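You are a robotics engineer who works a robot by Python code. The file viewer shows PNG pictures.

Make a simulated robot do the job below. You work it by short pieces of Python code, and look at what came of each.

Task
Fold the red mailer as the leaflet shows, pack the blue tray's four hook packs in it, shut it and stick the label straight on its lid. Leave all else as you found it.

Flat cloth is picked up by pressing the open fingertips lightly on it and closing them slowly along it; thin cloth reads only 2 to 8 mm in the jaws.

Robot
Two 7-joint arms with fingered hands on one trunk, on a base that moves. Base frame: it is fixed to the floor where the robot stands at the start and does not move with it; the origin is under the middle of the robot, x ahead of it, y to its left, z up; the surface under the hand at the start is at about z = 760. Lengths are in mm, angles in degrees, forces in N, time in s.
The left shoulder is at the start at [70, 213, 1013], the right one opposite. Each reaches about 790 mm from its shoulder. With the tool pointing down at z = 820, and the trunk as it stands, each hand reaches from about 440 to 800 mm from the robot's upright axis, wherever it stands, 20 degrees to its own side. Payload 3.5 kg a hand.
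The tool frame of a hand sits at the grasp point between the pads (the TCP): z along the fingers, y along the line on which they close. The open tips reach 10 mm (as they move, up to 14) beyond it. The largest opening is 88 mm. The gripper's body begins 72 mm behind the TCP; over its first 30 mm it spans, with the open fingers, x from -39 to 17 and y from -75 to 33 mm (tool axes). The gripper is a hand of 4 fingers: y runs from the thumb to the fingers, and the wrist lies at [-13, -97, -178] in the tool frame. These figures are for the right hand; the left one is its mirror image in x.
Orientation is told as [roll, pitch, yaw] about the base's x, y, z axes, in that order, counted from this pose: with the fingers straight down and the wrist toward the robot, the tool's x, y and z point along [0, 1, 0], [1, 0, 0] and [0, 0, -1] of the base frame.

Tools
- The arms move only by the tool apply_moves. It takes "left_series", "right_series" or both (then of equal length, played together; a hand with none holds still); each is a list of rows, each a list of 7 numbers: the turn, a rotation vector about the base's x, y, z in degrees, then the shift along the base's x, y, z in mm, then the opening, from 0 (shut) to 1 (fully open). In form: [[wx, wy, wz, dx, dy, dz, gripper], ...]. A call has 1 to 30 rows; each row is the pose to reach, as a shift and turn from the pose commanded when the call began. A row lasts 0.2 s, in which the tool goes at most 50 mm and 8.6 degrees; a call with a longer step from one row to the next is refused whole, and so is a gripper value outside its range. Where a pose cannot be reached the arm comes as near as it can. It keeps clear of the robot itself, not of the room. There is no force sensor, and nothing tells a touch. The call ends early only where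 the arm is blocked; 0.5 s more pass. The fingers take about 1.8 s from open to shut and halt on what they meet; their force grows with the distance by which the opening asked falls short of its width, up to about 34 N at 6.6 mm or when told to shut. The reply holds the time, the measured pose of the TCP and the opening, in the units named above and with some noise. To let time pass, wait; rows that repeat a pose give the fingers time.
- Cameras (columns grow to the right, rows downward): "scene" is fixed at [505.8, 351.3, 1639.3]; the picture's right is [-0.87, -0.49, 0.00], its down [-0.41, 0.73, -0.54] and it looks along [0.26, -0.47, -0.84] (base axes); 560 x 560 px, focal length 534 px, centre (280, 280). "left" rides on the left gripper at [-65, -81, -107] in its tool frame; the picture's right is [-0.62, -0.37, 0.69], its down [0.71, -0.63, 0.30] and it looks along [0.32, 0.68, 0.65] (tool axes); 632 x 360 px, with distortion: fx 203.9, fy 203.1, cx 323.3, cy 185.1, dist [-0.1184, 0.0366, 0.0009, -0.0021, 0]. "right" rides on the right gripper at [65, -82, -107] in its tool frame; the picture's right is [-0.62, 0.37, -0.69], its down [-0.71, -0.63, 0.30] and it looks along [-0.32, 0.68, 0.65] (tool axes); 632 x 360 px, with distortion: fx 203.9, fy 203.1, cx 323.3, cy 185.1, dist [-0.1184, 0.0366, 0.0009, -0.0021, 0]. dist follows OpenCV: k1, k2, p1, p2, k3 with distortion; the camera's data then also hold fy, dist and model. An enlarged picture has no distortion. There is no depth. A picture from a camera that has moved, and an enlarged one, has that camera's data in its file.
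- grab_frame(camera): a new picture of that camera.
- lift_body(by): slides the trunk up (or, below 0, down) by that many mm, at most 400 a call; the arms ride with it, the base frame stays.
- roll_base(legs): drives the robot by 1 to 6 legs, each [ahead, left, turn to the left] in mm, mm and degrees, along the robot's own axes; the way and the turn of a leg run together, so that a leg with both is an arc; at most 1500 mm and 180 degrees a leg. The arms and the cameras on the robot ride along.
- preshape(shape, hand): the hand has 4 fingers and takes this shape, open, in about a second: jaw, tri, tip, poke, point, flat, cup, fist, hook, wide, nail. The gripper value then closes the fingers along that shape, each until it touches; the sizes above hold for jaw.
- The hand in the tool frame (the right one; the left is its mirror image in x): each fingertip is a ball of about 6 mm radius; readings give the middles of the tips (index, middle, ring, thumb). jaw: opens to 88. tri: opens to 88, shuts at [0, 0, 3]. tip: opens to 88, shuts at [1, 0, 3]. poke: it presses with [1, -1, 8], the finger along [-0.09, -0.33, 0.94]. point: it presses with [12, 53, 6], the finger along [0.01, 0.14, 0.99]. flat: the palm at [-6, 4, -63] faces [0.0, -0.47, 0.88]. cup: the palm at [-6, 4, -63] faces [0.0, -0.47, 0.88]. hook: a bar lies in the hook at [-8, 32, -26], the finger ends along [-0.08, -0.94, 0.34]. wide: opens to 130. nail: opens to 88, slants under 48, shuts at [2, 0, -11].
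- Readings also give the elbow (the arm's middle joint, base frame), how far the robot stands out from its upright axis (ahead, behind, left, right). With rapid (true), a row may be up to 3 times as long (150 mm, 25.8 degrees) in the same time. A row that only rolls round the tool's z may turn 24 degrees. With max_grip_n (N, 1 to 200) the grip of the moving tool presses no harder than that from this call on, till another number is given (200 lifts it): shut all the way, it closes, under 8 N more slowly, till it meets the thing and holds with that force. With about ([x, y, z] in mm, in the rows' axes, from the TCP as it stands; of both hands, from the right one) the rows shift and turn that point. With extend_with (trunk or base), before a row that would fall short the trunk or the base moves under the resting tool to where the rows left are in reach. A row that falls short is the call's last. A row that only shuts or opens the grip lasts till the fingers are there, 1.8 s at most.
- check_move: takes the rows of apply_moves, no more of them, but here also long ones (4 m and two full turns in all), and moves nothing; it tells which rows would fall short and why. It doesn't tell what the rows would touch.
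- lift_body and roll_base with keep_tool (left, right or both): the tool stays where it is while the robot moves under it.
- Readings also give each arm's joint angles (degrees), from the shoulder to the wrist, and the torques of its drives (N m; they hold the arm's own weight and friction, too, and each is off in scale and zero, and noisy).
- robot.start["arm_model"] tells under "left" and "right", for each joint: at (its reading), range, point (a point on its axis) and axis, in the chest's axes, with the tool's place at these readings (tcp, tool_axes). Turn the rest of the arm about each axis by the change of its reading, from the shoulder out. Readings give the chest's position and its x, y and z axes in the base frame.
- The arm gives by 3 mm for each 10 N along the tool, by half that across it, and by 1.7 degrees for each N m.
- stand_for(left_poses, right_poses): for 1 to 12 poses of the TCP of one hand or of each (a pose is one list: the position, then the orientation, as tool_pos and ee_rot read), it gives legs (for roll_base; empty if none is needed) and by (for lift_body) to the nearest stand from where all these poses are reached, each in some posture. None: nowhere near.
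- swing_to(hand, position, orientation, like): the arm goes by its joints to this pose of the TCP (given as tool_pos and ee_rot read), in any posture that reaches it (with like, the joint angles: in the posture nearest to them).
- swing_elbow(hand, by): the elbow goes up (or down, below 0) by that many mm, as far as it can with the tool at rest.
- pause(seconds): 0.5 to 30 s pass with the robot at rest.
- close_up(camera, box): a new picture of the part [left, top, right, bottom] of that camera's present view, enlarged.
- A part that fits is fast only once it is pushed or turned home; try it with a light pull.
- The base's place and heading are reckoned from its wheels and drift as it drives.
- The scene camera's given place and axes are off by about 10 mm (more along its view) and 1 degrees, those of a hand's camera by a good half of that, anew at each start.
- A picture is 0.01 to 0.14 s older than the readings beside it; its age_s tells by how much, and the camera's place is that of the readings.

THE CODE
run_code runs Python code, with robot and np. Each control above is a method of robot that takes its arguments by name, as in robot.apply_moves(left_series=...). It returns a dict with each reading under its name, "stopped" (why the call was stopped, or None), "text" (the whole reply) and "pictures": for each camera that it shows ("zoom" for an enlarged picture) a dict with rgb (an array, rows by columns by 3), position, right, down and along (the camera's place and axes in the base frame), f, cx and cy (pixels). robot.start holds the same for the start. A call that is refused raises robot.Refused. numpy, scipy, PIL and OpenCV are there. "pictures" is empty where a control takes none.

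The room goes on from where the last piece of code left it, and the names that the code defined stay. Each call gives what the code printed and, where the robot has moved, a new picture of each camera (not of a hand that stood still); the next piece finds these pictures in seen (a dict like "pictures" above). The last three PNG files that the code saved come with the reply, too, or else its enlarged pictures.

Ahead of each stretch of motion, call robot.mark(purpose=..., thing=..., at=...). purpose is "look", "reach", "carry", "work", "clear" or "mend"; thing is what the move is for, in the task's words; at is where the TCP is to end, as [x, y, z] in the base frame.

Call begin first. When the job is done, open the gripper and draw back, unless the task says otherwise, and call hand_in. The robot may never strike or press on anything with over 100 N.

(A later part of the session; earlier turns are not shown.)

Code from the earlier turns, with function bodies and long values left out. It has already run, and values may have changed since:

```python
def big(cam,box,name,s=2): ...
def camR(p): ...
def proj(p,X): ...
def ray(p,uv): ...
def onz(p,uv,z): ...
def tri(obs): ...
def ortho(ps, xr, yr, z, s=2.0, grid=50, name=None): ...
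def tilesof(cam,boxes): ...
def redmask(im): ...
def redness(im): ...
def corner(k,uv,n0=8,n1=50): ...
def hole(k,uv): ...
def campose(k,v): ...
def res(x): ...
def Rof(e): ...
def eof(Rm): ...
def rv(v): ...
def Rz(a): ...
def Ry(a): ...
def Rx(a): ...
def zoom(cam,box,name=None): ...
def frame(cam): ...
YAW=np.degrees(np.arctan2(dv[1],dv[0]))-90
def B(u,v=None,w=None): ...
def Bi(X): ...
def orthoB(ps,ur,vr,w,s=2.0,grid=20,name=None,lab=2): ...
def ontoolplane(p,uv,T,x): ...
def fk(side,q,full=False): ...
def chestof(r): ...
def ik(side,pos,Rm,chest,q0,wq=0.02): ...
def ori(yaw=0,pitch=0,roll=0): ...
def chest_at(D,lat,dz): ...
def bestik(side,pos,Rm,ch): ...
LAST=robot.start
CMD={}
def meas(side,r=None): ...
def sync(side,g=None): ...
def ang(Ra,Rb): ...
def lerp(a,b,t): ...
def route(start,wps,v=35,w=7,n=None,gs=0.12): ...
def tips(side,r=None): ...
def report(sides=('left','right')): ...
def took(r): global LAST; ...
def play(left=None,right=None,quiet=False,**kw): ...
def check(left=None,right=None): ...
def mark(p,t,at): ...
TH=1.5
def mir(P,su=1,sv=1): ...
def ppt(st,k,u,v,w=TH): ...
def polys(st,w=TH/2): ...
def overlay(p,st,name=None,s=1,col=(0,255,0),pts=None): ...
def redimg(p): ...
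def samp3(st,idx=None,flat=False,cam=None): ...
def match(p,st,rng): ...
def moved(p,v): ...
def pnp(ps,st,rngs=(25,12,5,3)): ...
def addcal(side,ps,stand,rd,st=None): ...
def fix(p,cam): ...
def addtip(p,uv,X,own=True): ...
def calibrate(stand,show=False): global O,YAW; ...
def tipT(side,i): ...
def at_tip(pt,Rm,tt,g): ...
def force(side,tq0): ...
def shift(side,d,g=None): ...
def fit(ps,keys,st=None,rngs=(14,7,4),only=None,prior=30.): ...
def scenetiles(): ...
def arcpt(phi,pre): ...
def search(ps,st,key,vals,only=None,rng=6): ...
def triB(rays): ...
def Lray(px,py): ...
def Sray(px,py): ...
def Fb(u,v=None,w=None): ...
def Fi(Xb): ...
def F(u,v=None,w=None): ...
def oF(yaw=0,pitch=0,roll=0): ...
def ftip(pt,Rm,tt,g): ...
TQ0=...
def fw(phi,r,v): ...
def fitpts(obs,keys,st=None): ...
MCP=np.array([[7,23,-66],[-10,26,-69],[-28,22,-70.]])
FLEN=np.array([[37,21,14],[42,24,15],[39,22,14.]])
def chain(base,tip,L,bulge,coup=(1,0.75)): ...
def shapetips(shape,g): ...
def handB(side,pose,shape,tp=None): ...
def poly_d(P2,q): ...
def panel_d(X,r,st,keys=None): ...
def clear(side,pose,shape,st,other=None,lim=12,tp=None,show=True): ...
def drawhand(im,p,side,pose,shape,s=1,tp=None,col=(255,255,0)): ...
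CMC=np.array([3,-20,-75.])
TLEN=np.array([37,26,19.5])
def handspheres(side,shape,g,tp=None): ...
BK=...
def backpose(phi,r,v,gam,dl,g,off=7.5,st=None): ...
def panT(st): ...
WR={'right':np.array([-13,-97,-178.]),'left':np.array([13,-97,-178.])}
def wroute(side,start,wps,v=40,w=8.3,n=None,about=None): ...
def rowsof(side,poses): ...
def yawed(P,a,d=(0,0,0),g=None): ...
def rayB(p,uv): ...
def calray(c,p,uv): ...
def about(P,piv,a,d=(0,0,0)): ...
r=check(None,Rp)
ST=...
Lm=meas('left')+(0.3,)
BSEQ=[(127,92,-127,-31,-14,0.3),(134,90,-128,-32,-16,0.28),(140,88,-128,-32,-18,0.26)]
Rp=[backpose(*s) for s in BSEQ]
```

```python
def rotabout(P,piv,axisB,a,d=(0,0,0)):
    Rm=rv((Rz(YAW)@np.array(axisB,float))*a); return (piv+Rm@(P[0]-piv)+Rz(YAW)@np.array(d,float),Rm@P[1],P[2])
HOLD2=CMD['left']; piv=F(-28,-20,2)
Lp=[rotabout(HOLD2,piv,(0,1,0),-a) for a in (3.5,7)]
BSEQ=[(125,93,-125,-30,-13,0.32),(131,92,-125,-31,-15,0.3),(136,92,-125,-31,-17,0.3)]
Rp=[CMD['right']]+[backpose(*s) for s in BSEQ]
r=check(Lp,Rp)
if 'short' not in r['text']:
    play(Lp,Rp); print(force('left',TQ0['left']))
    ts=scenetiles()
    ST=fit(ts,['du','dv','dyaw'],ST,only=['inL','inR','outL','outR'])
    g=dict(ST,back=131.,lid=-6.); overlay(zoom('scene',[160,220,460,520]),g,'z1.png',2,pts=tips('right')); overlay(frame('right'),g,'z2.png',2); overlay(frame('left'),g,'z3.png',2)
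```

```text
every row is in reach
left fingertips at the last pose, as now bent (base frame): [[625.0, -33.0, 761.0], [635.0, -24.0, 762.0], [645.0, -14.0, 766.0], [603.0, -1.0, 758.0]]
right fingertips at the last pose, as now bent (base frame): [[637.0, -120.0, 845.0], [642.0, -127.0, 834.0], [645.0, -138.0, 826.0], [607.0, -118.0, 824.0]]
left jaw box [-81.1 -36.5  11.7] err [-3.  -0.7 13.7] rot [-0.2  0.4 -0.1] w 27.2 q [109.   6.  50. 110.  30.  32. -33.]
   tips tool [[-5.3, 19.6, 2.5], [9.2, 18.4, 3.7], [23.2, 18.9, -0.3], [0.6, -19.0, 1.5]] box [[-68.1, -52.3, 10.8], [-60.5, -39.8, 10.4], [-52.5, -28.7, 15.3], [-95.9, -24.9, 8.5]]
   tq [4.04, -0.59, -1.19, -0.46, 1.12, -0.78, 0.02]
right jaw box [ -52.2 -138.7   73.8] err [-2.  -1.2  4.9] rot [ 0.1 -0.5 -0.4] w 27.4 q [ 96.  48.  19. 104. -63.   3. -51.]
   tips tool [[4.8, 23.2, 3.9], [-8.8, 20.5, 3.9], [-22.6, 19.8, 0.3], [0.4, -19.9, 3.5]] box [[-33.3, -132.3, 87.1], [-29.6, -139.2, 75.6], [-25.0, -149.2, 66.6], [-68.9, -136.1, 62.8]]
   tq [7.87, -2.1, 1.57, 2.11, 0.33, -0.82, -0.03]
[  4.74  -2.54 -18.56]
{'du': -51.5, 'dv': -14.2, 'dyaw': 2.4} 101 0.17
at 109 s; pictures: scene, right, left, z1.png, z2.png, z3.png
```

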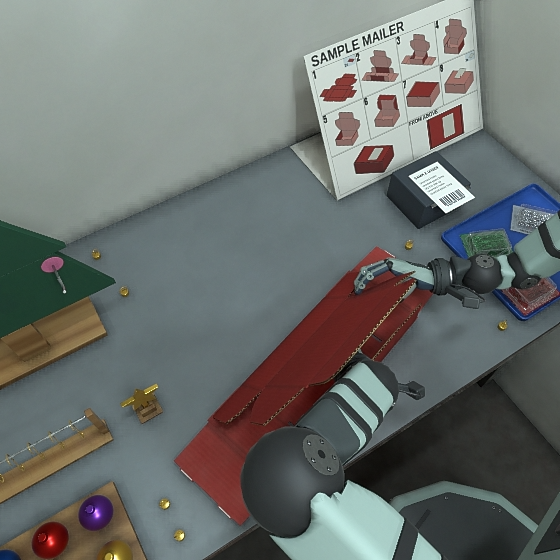

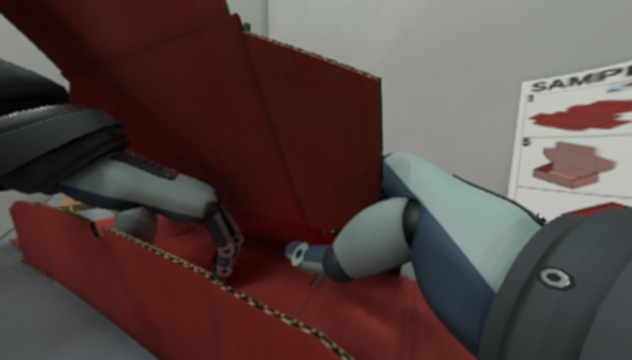

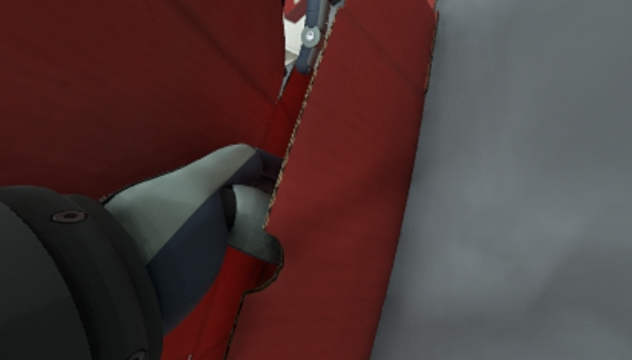

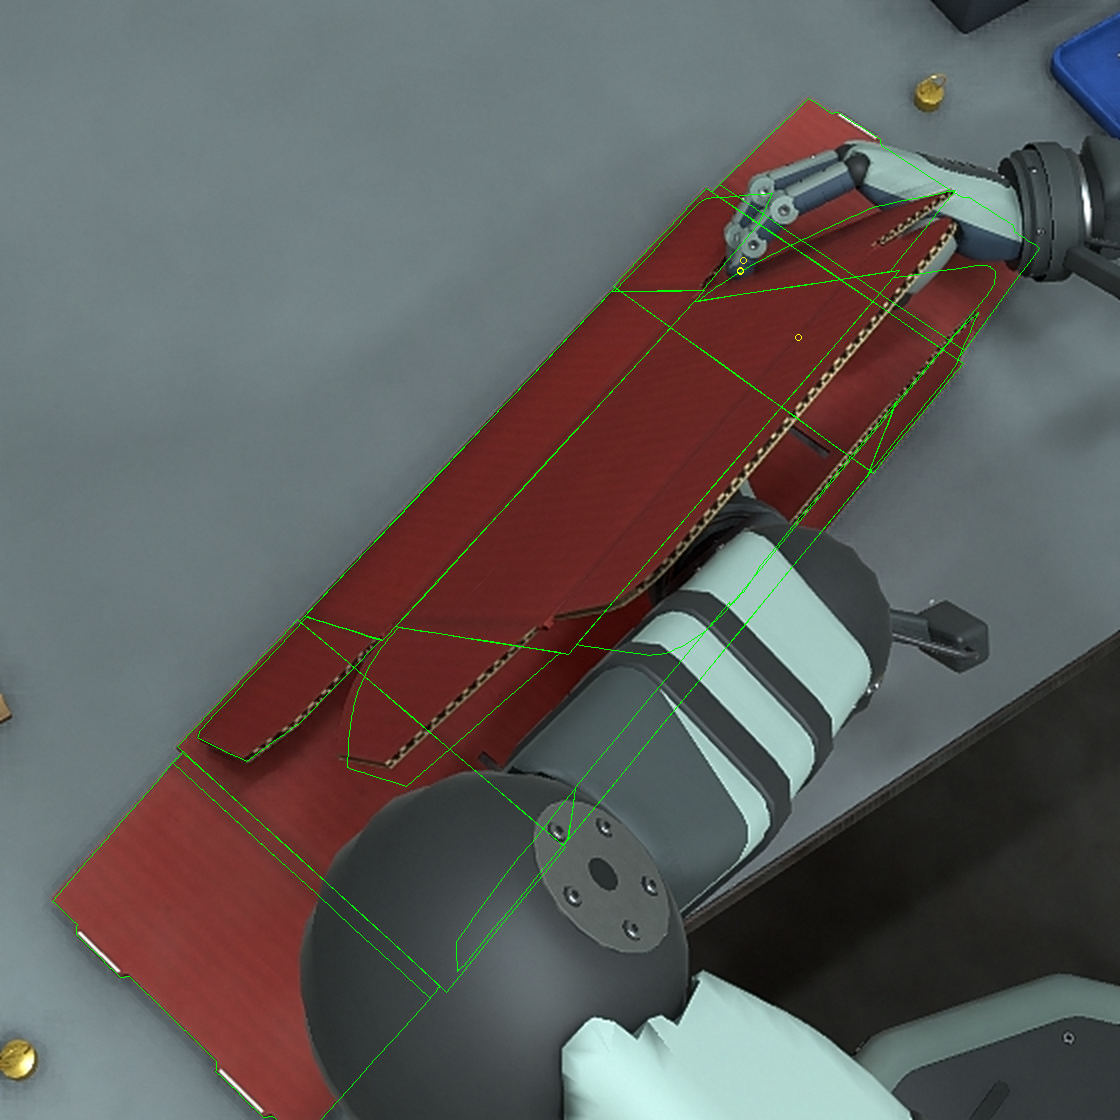

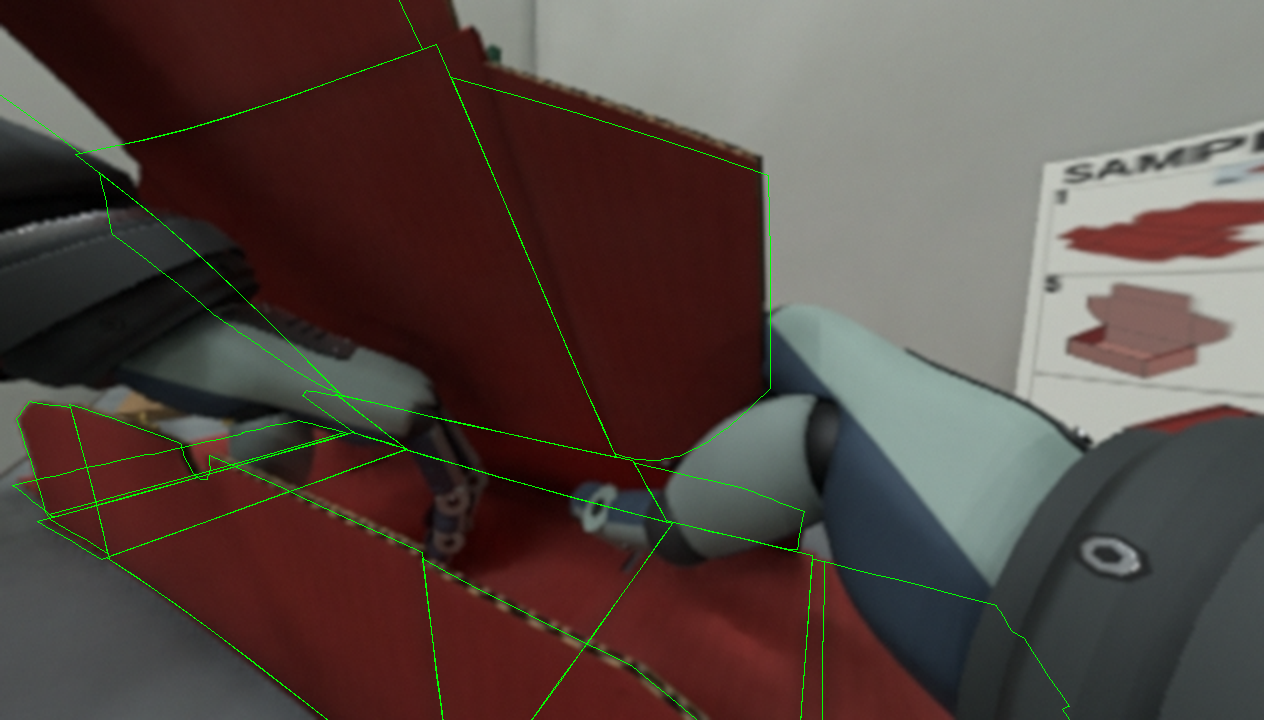

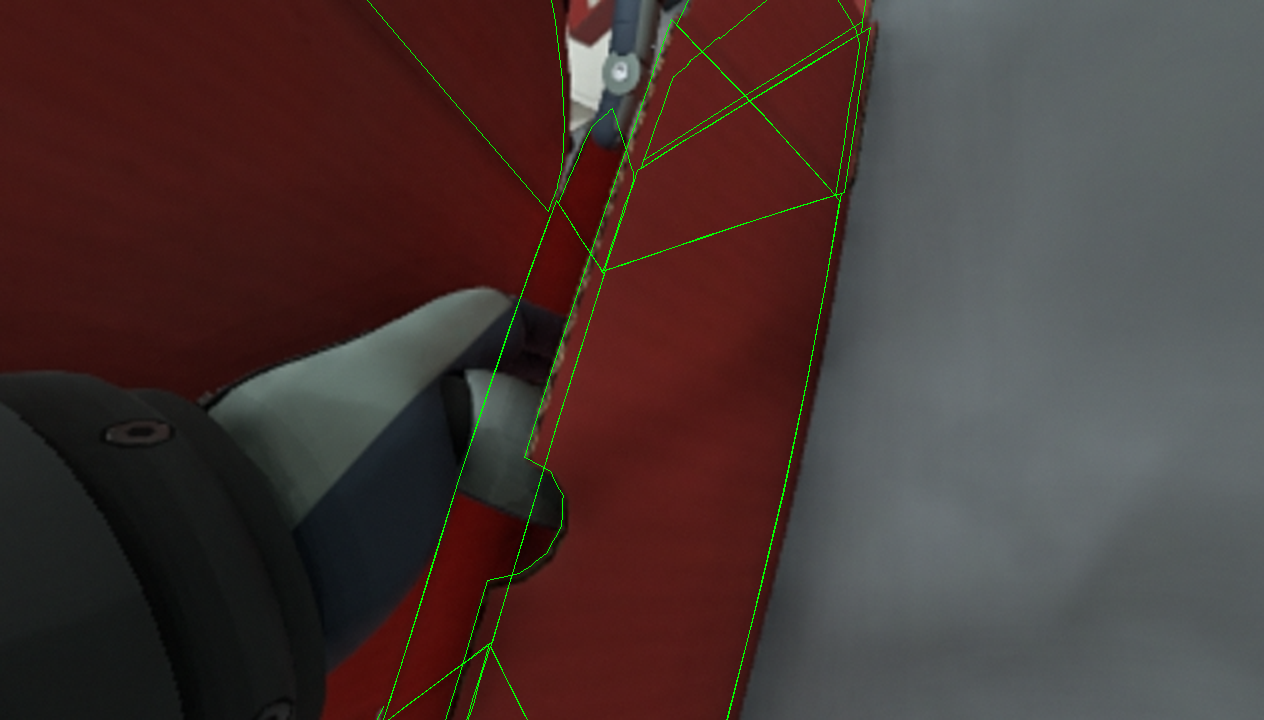

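```python
BSEQ=[(128,93,-125,-30,-14,0.32),(117,94,-126,-30,-11,0.36),(105,95,-127,-28,-7,0.42),(93,96,-128,-27,-3,0.5),(82,96,-130,-27,2,0.55)]
Rp=[backpose(*s) for s in BSEQ]
Rp+=route(Rp[-1],[backpose(80,112,-200,-30,4,0.55)],v=26)
Lp=[CMD['left']]*4+[rotabout(HOLD2,piv,(0,1,0),-a,(0,0,d)) for a,d in ((3.5,1),(0,3))]
r=check(Lp,Rp)
if 'short' not in r['text']:
    mark('clear','back wall of the red mailer',Rp[-1][0]); play(Lp,Rp)
    ts=scenetiles()+tilesof('scene',[[150,170,380,400]])
    ST=fit(ts,['du','dv','dyaw'],ST,only=['inL','inR','outL','outR'])
    ST.update(back=86.,lid=0.,wingR=0.)
    ST=fit(ts,['back','lid','tuck','wingR','wingL','eBL','eBR'],ST,only=BK,rngs=(20,12,6,4),prior=5)
    overlay(zoom('scene',[150,170,460,520]),ST,'z1.png',2); overlay(frame('right'),ST,'z2.png',2); overlay(frame('left'),ST,'z3.png',2)
```

```text
every row is in reach
left fingertips at the last pose, as now bent (base frame): [[624.0, -33.0, 763.0], [634.0, -23.0, 763.0], [645.0, -14.0, 766.0], [602.0, -1.0, 764.0]]
right fingertips at the last pose, as now bent (base frame): [[709.0, -208.0, 886.0], [704.0, -215.0, 874.0], [701.0, -225.0, 864.0], [666.0, -204.0, 887.0]]
left jaw box [-78.8 -36.4  11.8] err [-0.2 -0.6 10.8] rot [-0.3 -0.2  0.1] w 25.1 q [109.   8.  51. 106.  30.  23. -33.]
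   tips tool [[-5.1, 19.0, 4.1], [9.2, 18.4, 3.7], [23.2, 18.9, -0.3], [0.1, -19.9, 3.4]] box [[-66.3, -51.6, 7.9], [-58.5, -39.6, 8.2], [-49.9, -28.5, 12.2], [-94.9, -24.7, 8.3]]
   tq [5.36, -0.42, 1.76, 0.84, 0.44, -0.77, 0.05]
right jaw box [  31.8 -210.6  123.3] err [-1.  -1.3  1.1] rot [ 0.3 -0.1  0.4] w 46.6 q [117.  45.  17.  83. -32. -24.   2.]
   tips tool [[4.8, 29.6, 3.6], [-9.0, 30.0, 3.1], [-22.1, 30.5, 0.2], [-0.1, -29.5, 2.8]] box [[61.2, -203.6, 122.7], [60.7, -210.9, 111.0], [60.6, -220.0, 101.0], [2.2, -209.7, 124.9]]
   tq [13.16, -4.28, 5.07, -2.09, -1.23, 0.27, 0.06]
{'du': -51.5, 'dv': -14.1, 'dyaw': 2.3} 107 0.26
{'back': 83.8, 'lid': 0.6, 'tuck': -0.7, 'wingR': 4.1, 'wingL': 0.5, 'eBL': 0.2, 'eBR': 0.1} 437 0.21
at 112 s; pictures: scene, right, left, z1.png, z2.png, z3.png
```

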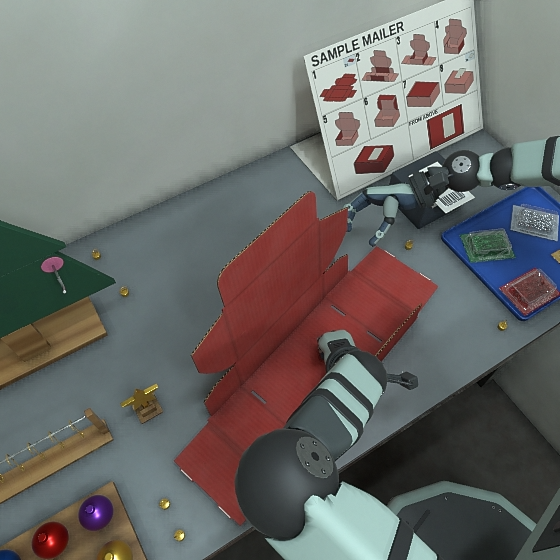

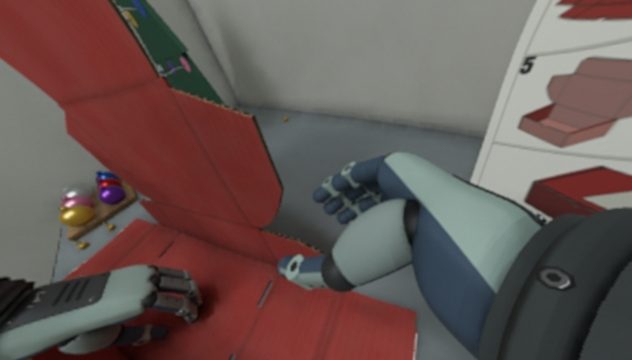

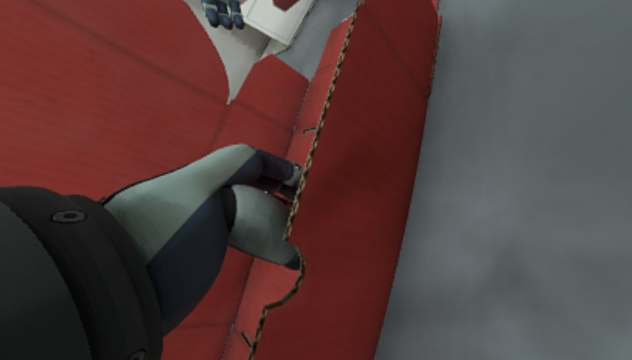

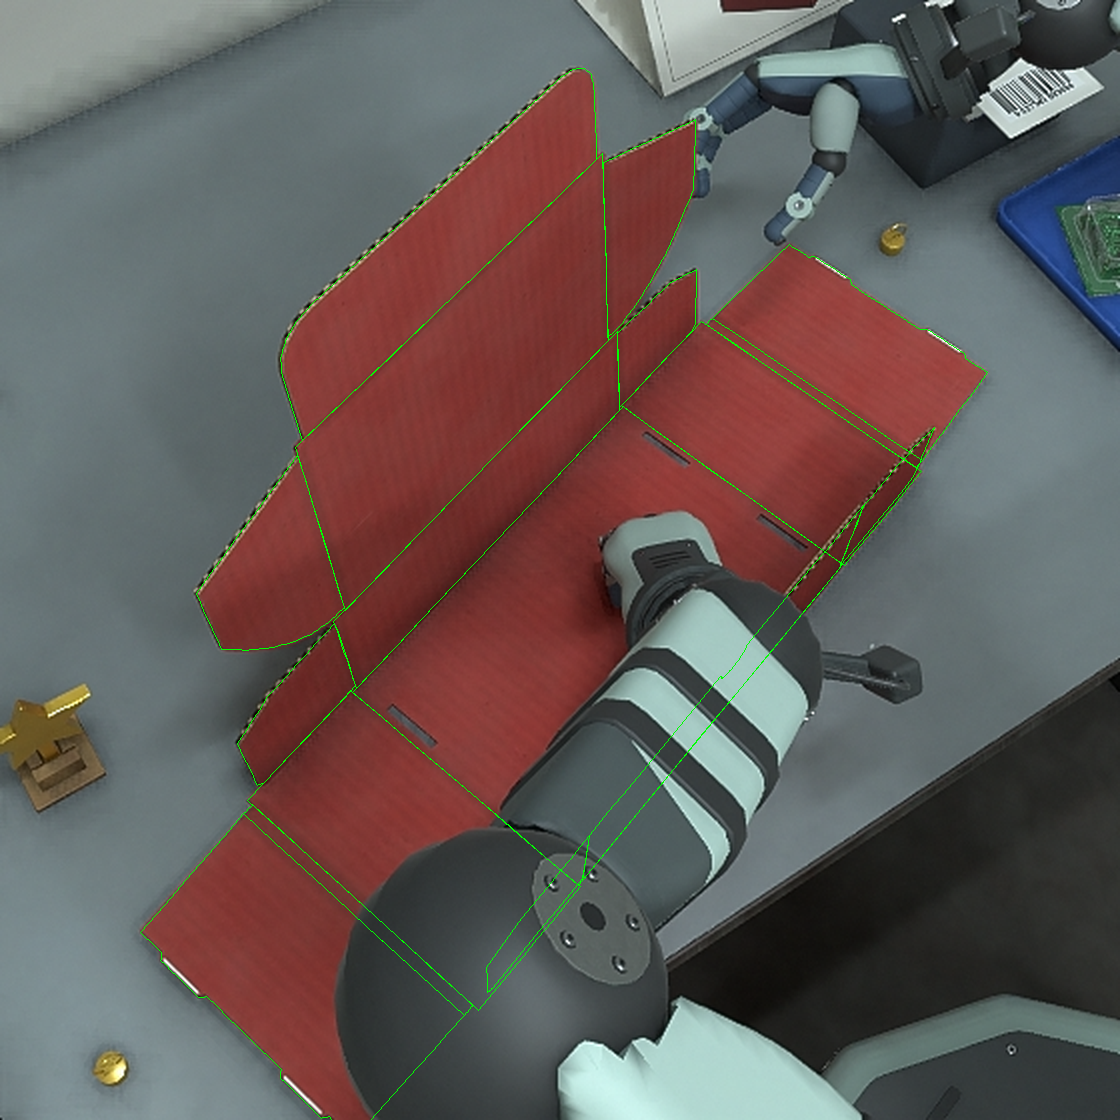

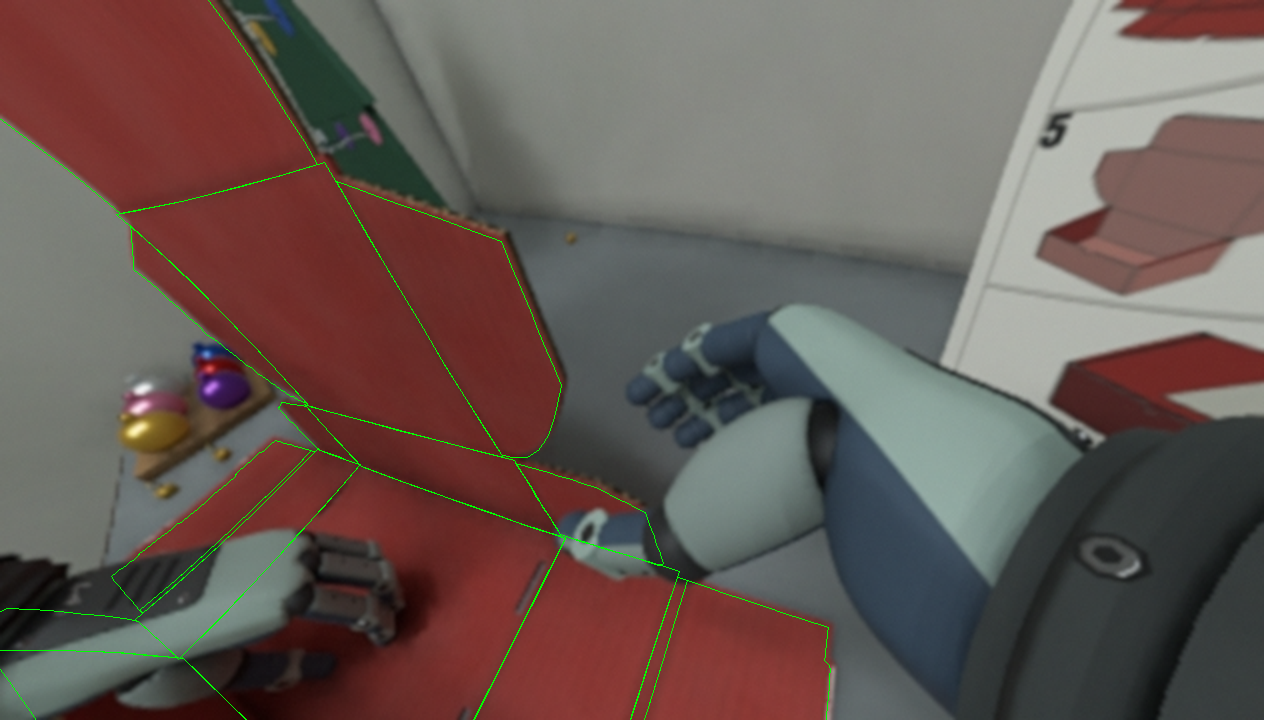

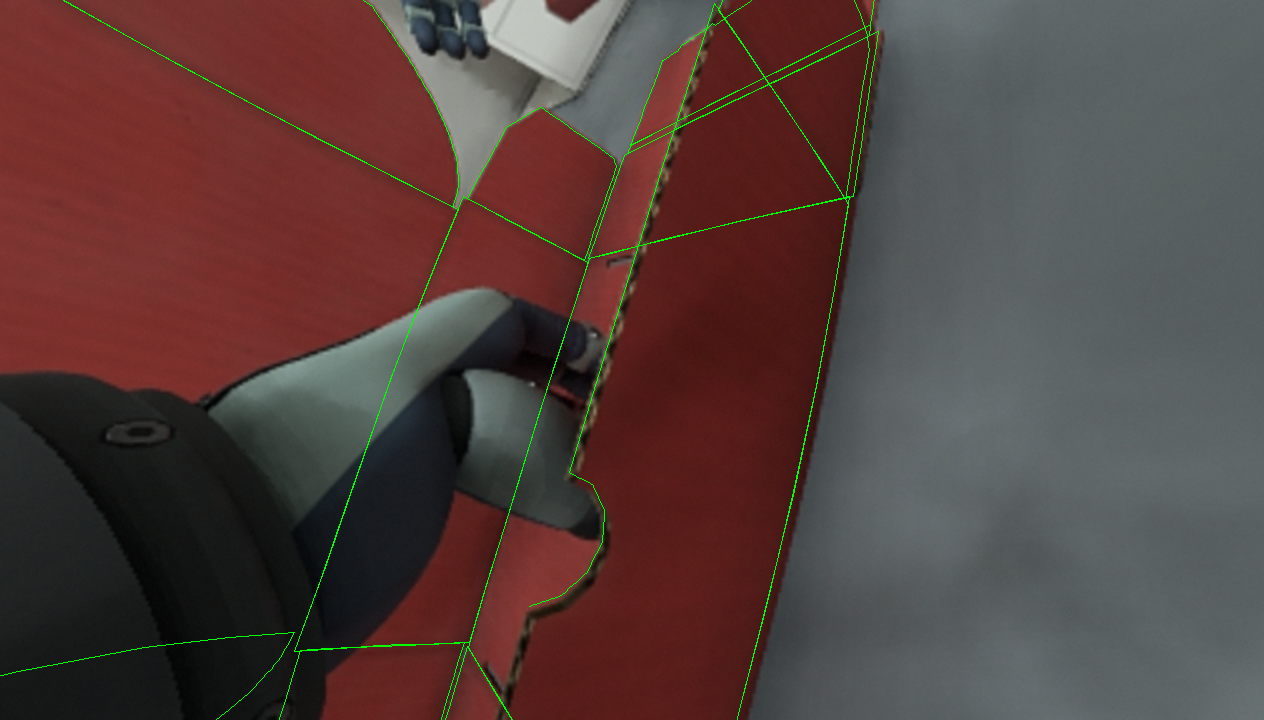

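```python
def touch(side,shape,g,st,k,q,Rm,sign=-1,pen=0.,keys=None):
    R_,t=panT(st)[k]; base=R_@np.array([q[0],q[1],TH/2])+t; n=sign*R_[:,2]
    def d(s):
        X,r,N=handB(side,(B(base+s*n),Rm,g),shape); return min(x.min() for x in panel_d(X,r,st,keys or [k]).values())
    s=110.
    for i in range(60):
        x=d(s)
        if x<0.15 or s<-70: break
        s-=x
    return (B(base+(s-pen)*n),Rm,g)
def armclear(side,P,st,q=None):
    q,e=ik(side,P[0],P[1],chestof(LAST),np.array(LAST[side+'_joint angles']) if q is None else q); return q,e
def plan(side,shape,k,seq,st0,other=None,lim=7,sign=-1,key=None,show=True):
    out=[]; q=np.array(LAST[side+'_joint angles'])
    for s in seq:
        a,q2,o,g=s[:4]; st=dict(st0); st.update(a if isinstance(a,dict) else {key or k:a})
        P=touch(side,shape,g,st,k,q2,oF(*o) if len(np.shape(o))==1 else o,sign); out.append(P)
        if show:
            q,e=armclear(side,P,st,q); print(a,'tcp',Fi(Bi(P[0])).round(),'q',q.round(),round(e,1)); clear(side,P,shape,st,other=other,lim=lim)
    return out
LH=(meas('left')+(0.3,),'jaw')
seq=[(0,(113,-168),(10,0,42),0.02),(25,(113,-170),(10,0,38),0.02),(50,(114,-172),(14,-3,32),0.02),(75,(116,-174),(22,-8,24),0.02),(100,(118,-175),(34,-14,14),0.02),(120,(120,-175),(44,-18,6),0.02),(135,(122,-175),(50,-20,0),0.02)]
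EB=plan('right','jaw','eBR',seq,ST,LH)
```

```text
0 tcp [ 113. -168.   32.] q [101.  29.  18.  65. -32. -23.  -9.] 0.0
    right eBR:tmeta 0,tprox 0
25 tcp [  79. -174.   35.] q [110.  31.  11.  80. -30. -16. -15.] 0.0
    right eBR:tprox 0,tip3 4
50 tcp [  46. -161.   40.] q [118.  29.   7.  93. -29.  -7. -24.] 0.0
    right eBR:tip3 -0,tprox 0,tip0 3
75 tcp [  29. -143.   44.] q [121.  26.   4. 100. -30.  -1. -36.] 0.0
    right eBR:tip0 -0,mid0 3,tip3 6
100 tcp [  20. -121.   47.] q [122.  23.   4. 104. -34.   3. -50.] 0.0
    right eBR:mid0 -0,tip0 1,prox0 2,prox1 4
120 tcp [  20. -103.   49.] q [121.  21.   4. 105. -37.   5. -61.] 0.0
    right eBR:prox1 0,mid1 0,mid0 4,tip0 6
135 tcp [ 23. -89.  50.] q [121.  19.   5. 105. -39.   8. -67.] 0.0
    right eBR:mid1 0,prox1 4,mid2 4,tip1 5
at 112 s; pictures: none, as the robot has not moved
```

```python
seq=[(0,(109,-168),(10,0,42),0.02),(25,(108,-170),(12,-2,37),0.02),(50,(107,-172),(18,-10,30),0.02),(75,(106,-174),(28,-20,20),0.02),(100,(106,-175),(42,-27,10),0.02),(120,(106,-175),(54,-32,2),0.02),(135,(107,-175),(62,-34,-2),0.02)]
EB=plan('right','jaw','eBR',seq,ST,LH,lim=9)
print()
seq=[(0,(-103,-172),(15,-25,0),0.02),(25,(-103,-172),(25,-27,0),0.02),(50,(-103,-172),(42,-28,0),0.02),(75,(-103,-172),(60,-28,0),0.02),(100,(-103,-172),(75,-28,0),0.02),(120,(-103,-172),(88,-28,0),0.02),(135,(-103,-172),(95,-28,0),0.02)]
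EF=plan('right','jaw','eFR',seq,dict(ST,eBR=90),LH,lim=9)
```

```text
0 tcp [ 113. -168.   28.] q [101.  29.  18.  64. -32. -23.  -9.] 0.0
    right eBR:tmeta 0,tprox 0 | table:tip2 6
25 tcp [  78. -174.   30.] q [109.  31.  11.  79. -32. -15. -18.] 0.0
    right eBR:tprox 0,tip3 4,tmeta 8
50 tcp [  45. -160.   33.] q [115.  31.   6.  93. -35.  -5. -33.] 0.0
    right eBR:tip3 -0,tprox 1,tip0 2,mid0 7
75 tcp [  28. -143.   34.] q [115.  31.   4. 100. -41.   3. -52.] 0.0
    right eBR:tip0 0,mid0 2,prox0 6,tip3 7
100 tcp [  19. -120.   35.] q [113.  29.   4. 101. -48.   4. -68.] 0.0
    right eBR:mid0 0,tip0 0,mid1 3,prox0 3
120 tcp [  20. -100.   35.] q [109.  28.   6.  97. -54.   1. -78.] 0.0
    right eBR:mid1 0,prox1 2,tip1 3,tip0 4
135 tcp [ 24. -86.  35.] q [106.  26.   7.  93. -57.  -3. -80.] 0.0
    right eFR:cam 7 | eBR:mid1 -0,mid2 1,tip2 2,tip1 2

0 tcp [-105. -172.   25.] q [ 102.   50.    5.  141.  -71.   45. -122.] 0.4
    right eFR:prox1 0,mid1 1,mid2 4,prox2 4
25 tcp [ -75. -176.   25.] q [ 113.   45.   -4.  132.  -60.   32. -104.] 0.0
    right eFR:prox1 -0,mid1 1,tip1 5,mid0 7
50 tcp [ -48. -168.   25.] q [116.  39.  -6. 118. -55.  11. -93.] 0.0
    right eFR:prox1 -0,mid1 1,tip1 5,mid0 5
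75 tcp [ -28. -148.   25.] q [113.  33.  -2. 103. -55.  -8. -86.] 0.0
    right eFR:prox1 0,mid1 1,mid0 3,tip0 4
100 tcp [ -18. -122.   25.] q [108.  29.   2.  90. -58. -22. -82.] 0.0
    right eFR:prox1 0,mid0 0,mid1 1,tip0 1 | eBR:mid2 -3,prox2 -1,tip2 -1,mid1 7
120 tcp [ -20. -101.   25.] q [103.  25.   7.  78. -61. -35. -79.] 0.0
    right eFR:mid0 0,tip0 1,prox0 1,prox1 2 | eBR:prox2 6
135 tcp [-25. -86.  25.] q [100.  23.  10.  74. -62. -41. -77.] 0.0
    right eFR:mid0 -0,prox0 1,tip0 1,prox1 4
at 112 s; pictures: none, as the robot has not moved
```

```python
app=[(F(112,-215,85),oF(8,0,48),0.25),(F(124,-190,42),oF(10,0,43),0.05),(F(120,-168,28),oF(10,0,42),0.02)]
Ra=route('right',app,v=30)
for P in Ra: clear('right',P,'jaw',ST,lim=9)
Rp=Ra+route(Ra[-1],EB,v=20,w=8)
r=check(None,Rp)
if 'short' not in r['text']:
    mark('work','back right ear of the red mailer',Rp[-1][0]); play(None,Rp)
    g=dict(ST,eBR=130.); overlay(zoom('scene',[290,220,440,370]),g,'z1.png',2,pts=tips('right')); overlay(zoom('left',[230,0,400,180]),g,'z2.png',2)
```

```text
right 
    right 
    right 
    right 
    right 
    right eBR:tmeta 6,tprox 8 | table:tip2 6
every row is in reach
right fingertips at the last pose, as now bent (base frame): [[667.0, -66.0, 813.0], [677.0, -75.0, 814.0], [687.0, -85.0, 817.0], [640.0, -108.0, 780.0]]
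right jaw box [-26.6 -99.6  35.7] err [-2.8 -0.5  0.5] rot [ 0.1 -0.2  0.1] w 2.3 q [106.  26.   6.  94. -58.  -3. -81.]
   tips tool [[5.4, 6.1, 3.3], [-9.3, 6.2, 2.9], [-23.0, 6.2, -0.1], [0.3, -8.4, 2.1]] box [[-28.3, -91.0, 36.3], [-15.3, -97.8, 37.1], [-3.9, -105.4, 40.0], [-29.3, -104.7, 29.3]]
   tq [13.75, -1.46, 3.87, -1.02, -1.52, 0.15, 0.12]
at 116 s; pictures: scene, right, z1.png, z2.png
```

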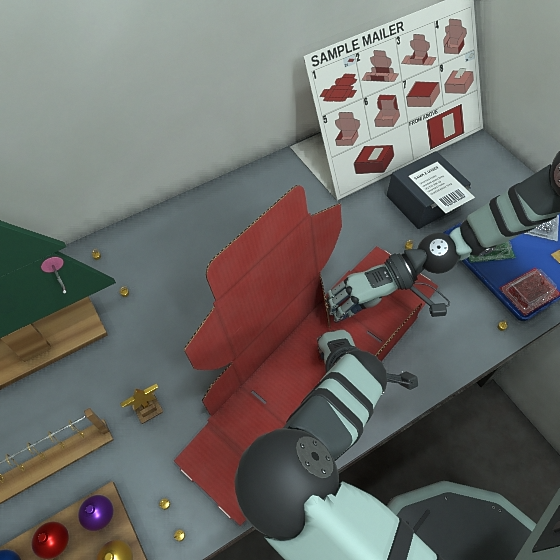

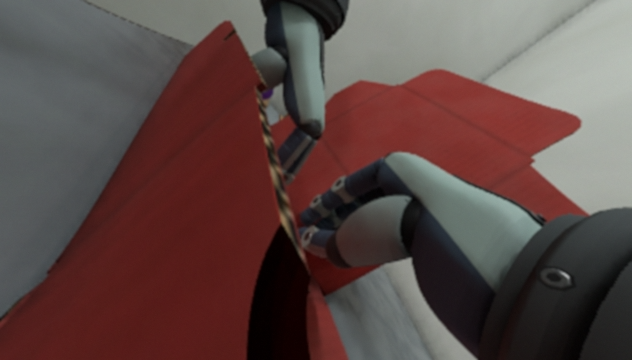

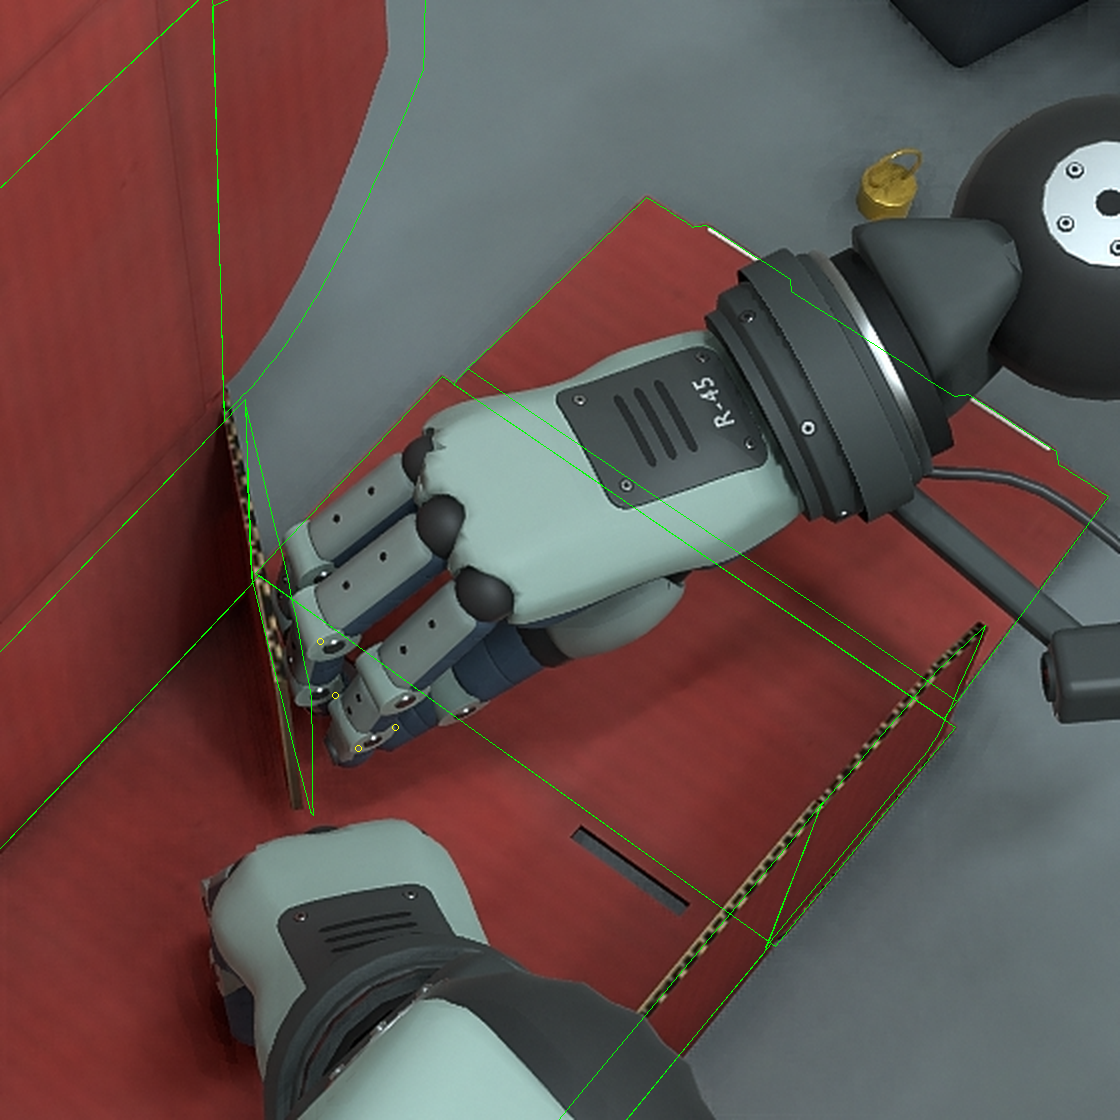

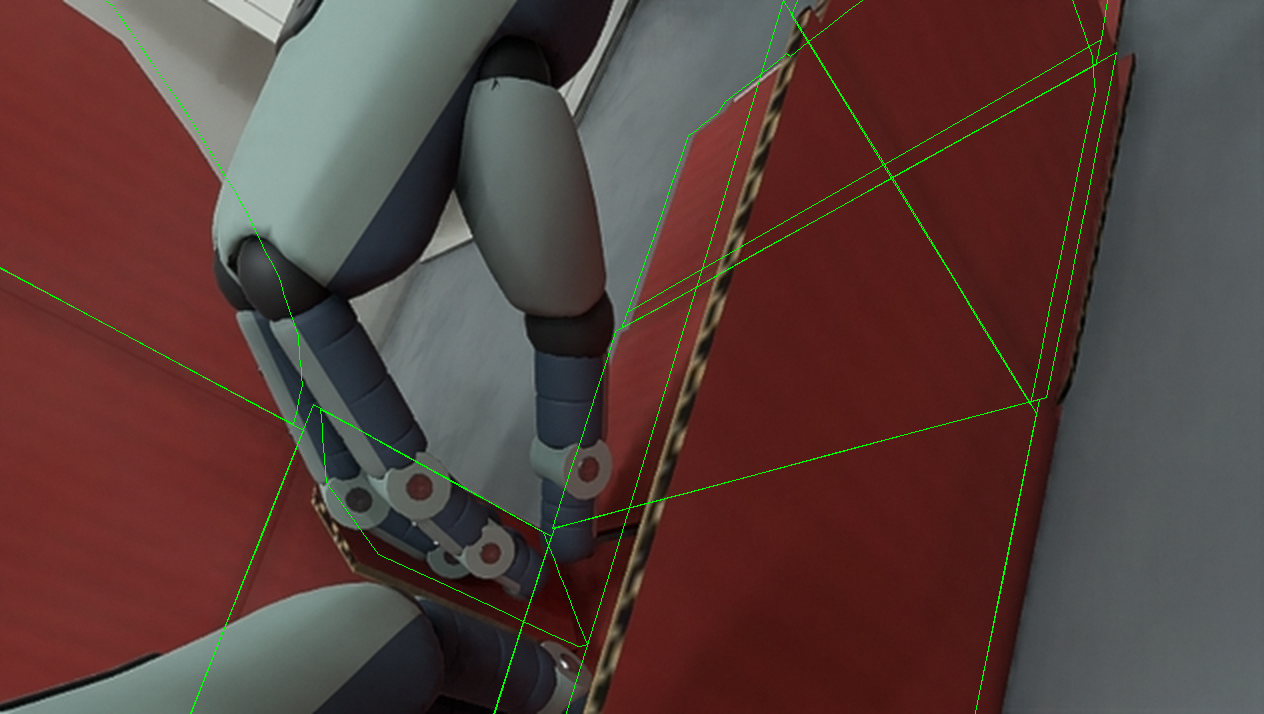

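```python
import inspect, types
names=[k for k,v in globals().items() if isinstance(v,types.FunctionType) and not k.startswith('_')]
ps=frame('scene'); pr=frame('right'); pl=frame('left')
overlay(ps,dict(ST,eBR=132),'a.png',s=2); overlay(pr,dict(ST,eBR=132),'b.png',s=2); overlay(pl,dict(ST,eBR=132),'c.png',s=2)
report()
for P in EB: print(Fi(Bi(P[0])).round(1),P[2])
for P in EF: print(Fi(Bi(P[0])).round(1),P[2])
print(LAST.keys())
```

```text
left jaw box [-78.6 -36.2  11.5] err [ 0.  -0.4 10.5] rot [-0.3 -0.   0. ] w 27.2 q [109.   8.  51. 106.  30.  23. -33.]
   tips tool [[-4.4, 19.2, 3.3], [9.2, 18.4, 3.7], [23.2, 18.9, -0.3], [0.3, -20.3, 1.1]] box [[-65.6, -51.0, 8.3], [-58.3, -39.5, 7.9], [-49.7, -28.4, 11.8], [-94.9, -24.2, 10.4]]
   tq [5.2, -0.56, 1.52, 0.84, 0.24, -0.71, 0.01]
right jaw box [-26.6 -99.6  35.7] err [-2.8 -0.5  0.5] rot [ 0.1 -0.2  0.1] w 2.3 q [106.  26.   6.  94. -58.  -3. -81.]
   tips tool [[5.4, 6.1, 3.3], [-9.3, 6.2, 2.9], [-23.0, 6.2, -0.1], [0.3, -8.4, 2.1]] box [[-28.3, -91.0, 36.3], [-15.3, -97.8, 37.1], [-3.9, -105.4, 40.0], [-29.3, -104.7, 29.3]]
   tq [13.75, -1.46, 3.87, -1.02, -1.52, 0.15, 0.12]
[ 112.7 -168.    27.7] 0.02
[  78.3 -174.2   30.4] 0.02
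[  45.  -160.3   33. ] 0.02
[  27.8 -143.4   33.9] 0.02
[  19.3 -119.5   34.8] 0.02
[  19.8 -100.4   34.8] 0.02
[ 24.2 -86.1  35.3] 0.02
[-104.7 -172.    25.5] 0.02
[ -74.9 -176.4   25.2] 0.02
[ -47.7 -167.6   25. ] 0.02
[ -27.7 -148.4   24.8] 0.02
[ -18.4 -121.6   24.7] 0.02
[ -19.6 -100.6   24.7] 0.02
[-25.1 -85.8  24.8] 0.02
dict_keys(['stopped', 'text', 't', 'left_tool_pos', 'left_ee_rot', 'left_width', 'left_shape', 'left_fingertips', 'left_joint angles', 'left_joint torques', 'left_elbow', 'right_tool_pos', 'right_ee_rot', 'right_width', 'right_shape', 'right_fingertips', 'right_joint angles', 'right_joint torques', 'right_elbow', "right joints allow a turn about the tool's z of", 'trunk travel left (down, up)', 'robot x, y, heading', 'stands out', 'chest position', 'chest axes', 'pictures'])
at 116 s; pictures: a.png, b.png, c.png
```

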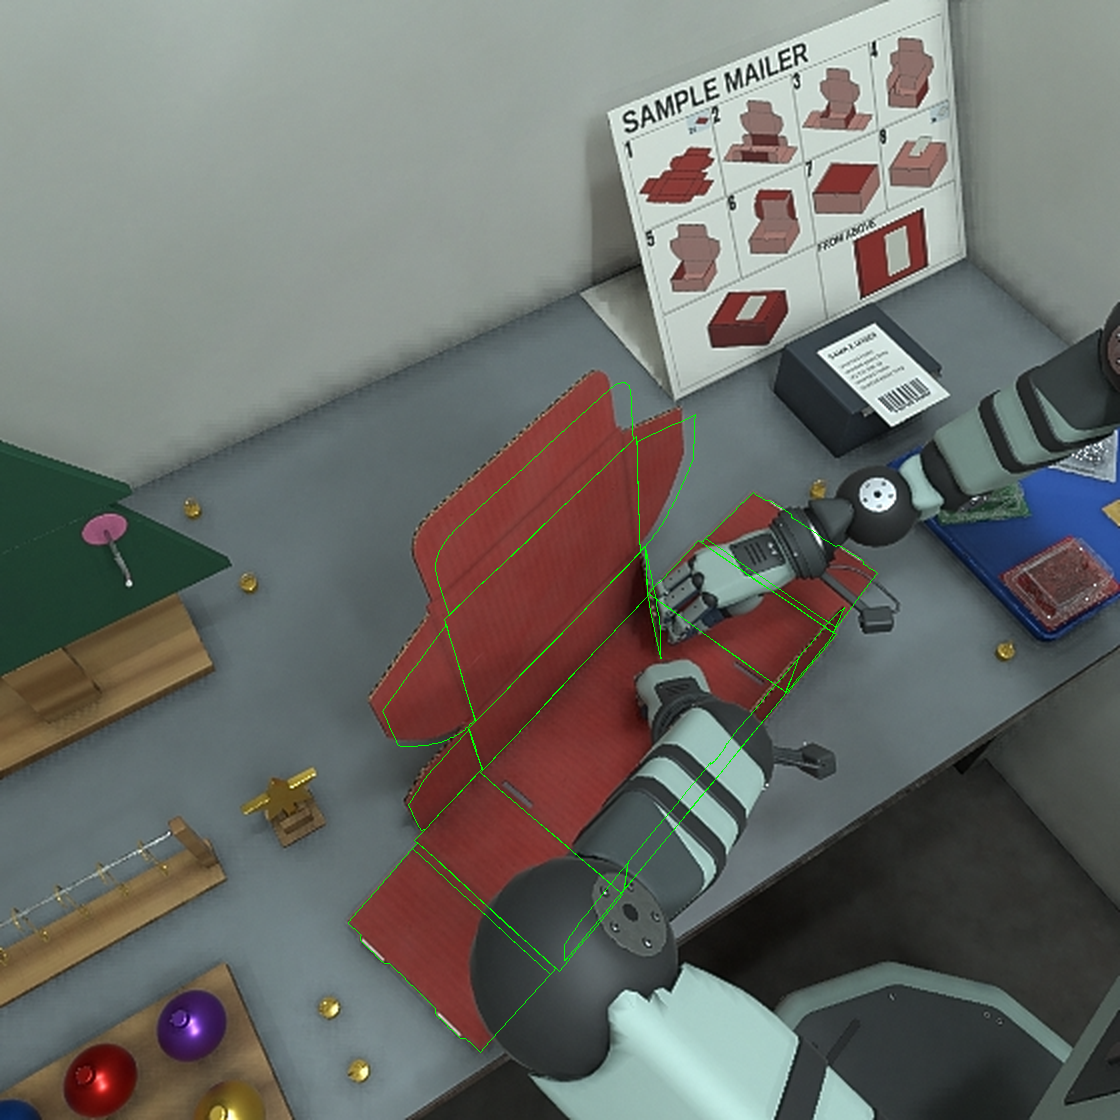

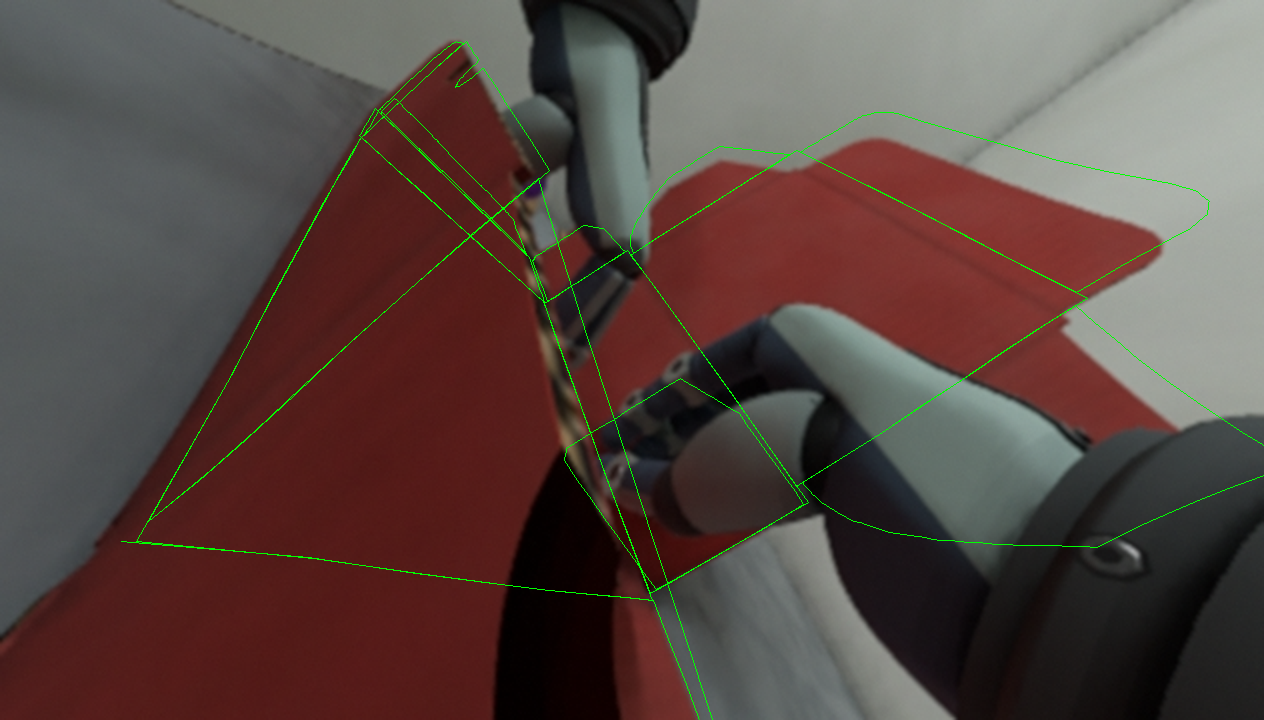

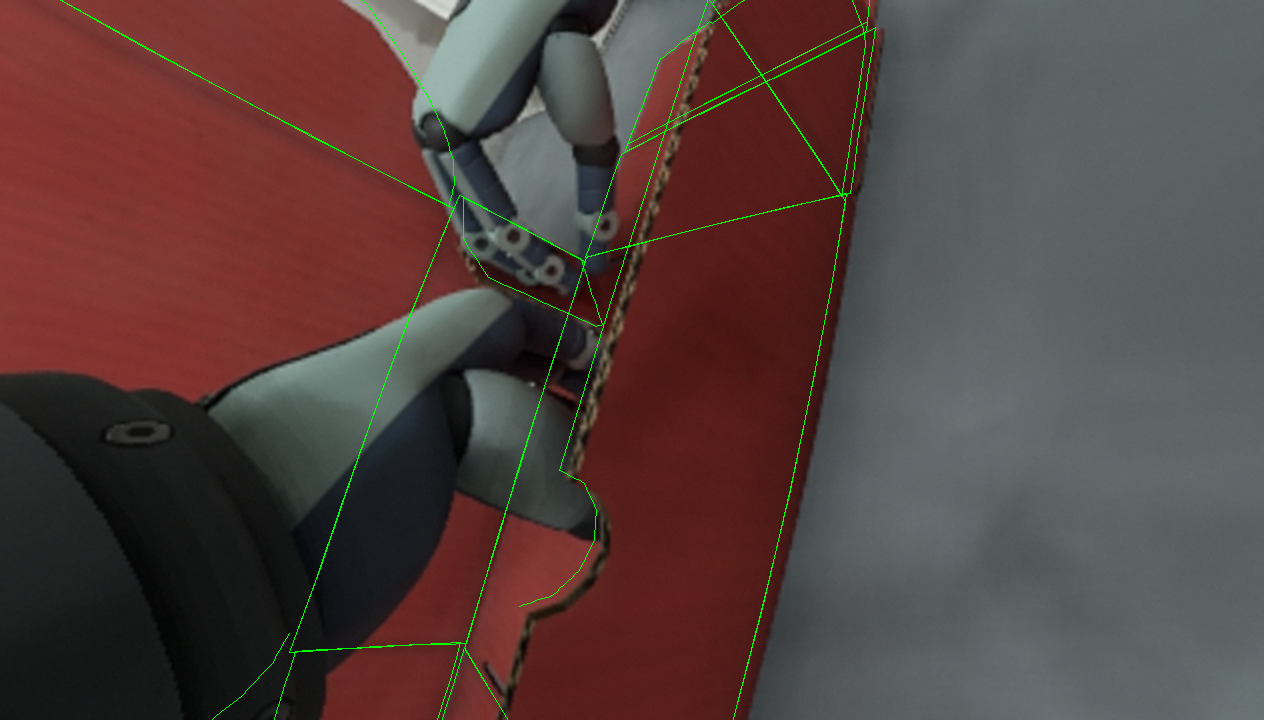

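```python
st=fit([ps],['back','lid'],dict(ST,eBR=132,back=79),only=['lid','tuck','wingL','wingR','eBL','back'])
overlay(ps,st,'a.png',s=2)
for P in EB: print(eof(Rz(-YAW-ST['dyaw'])@P[1]))
print(MCP,FLEN,CMC,TLEN,WR)
```

```text
{'back': 79.2, 'lid': 1.1} 149 0.13
[42.  0. 10.]
[37. -2. 12.]
[ 30. -10.  18.]
[ 20. -20.  28.]
[ 10. -27.  42.]
[  2. -32.  54.]
[ -2. -34.  62.]
[[  7.  23. -66.]
 [-10.  26. -69.]
 [-28.  22. -70.]] [[37. 21. 14.]
 [42. 24. 15.]
 [39. 22. 14.]] [  3. -20. -75.] [37.  26.  19.5] {'right': array([ -13.,  -97., -178.]), 'left': array([  13.,  -97., -178.])}
at 116 s; pictures: a.png
```

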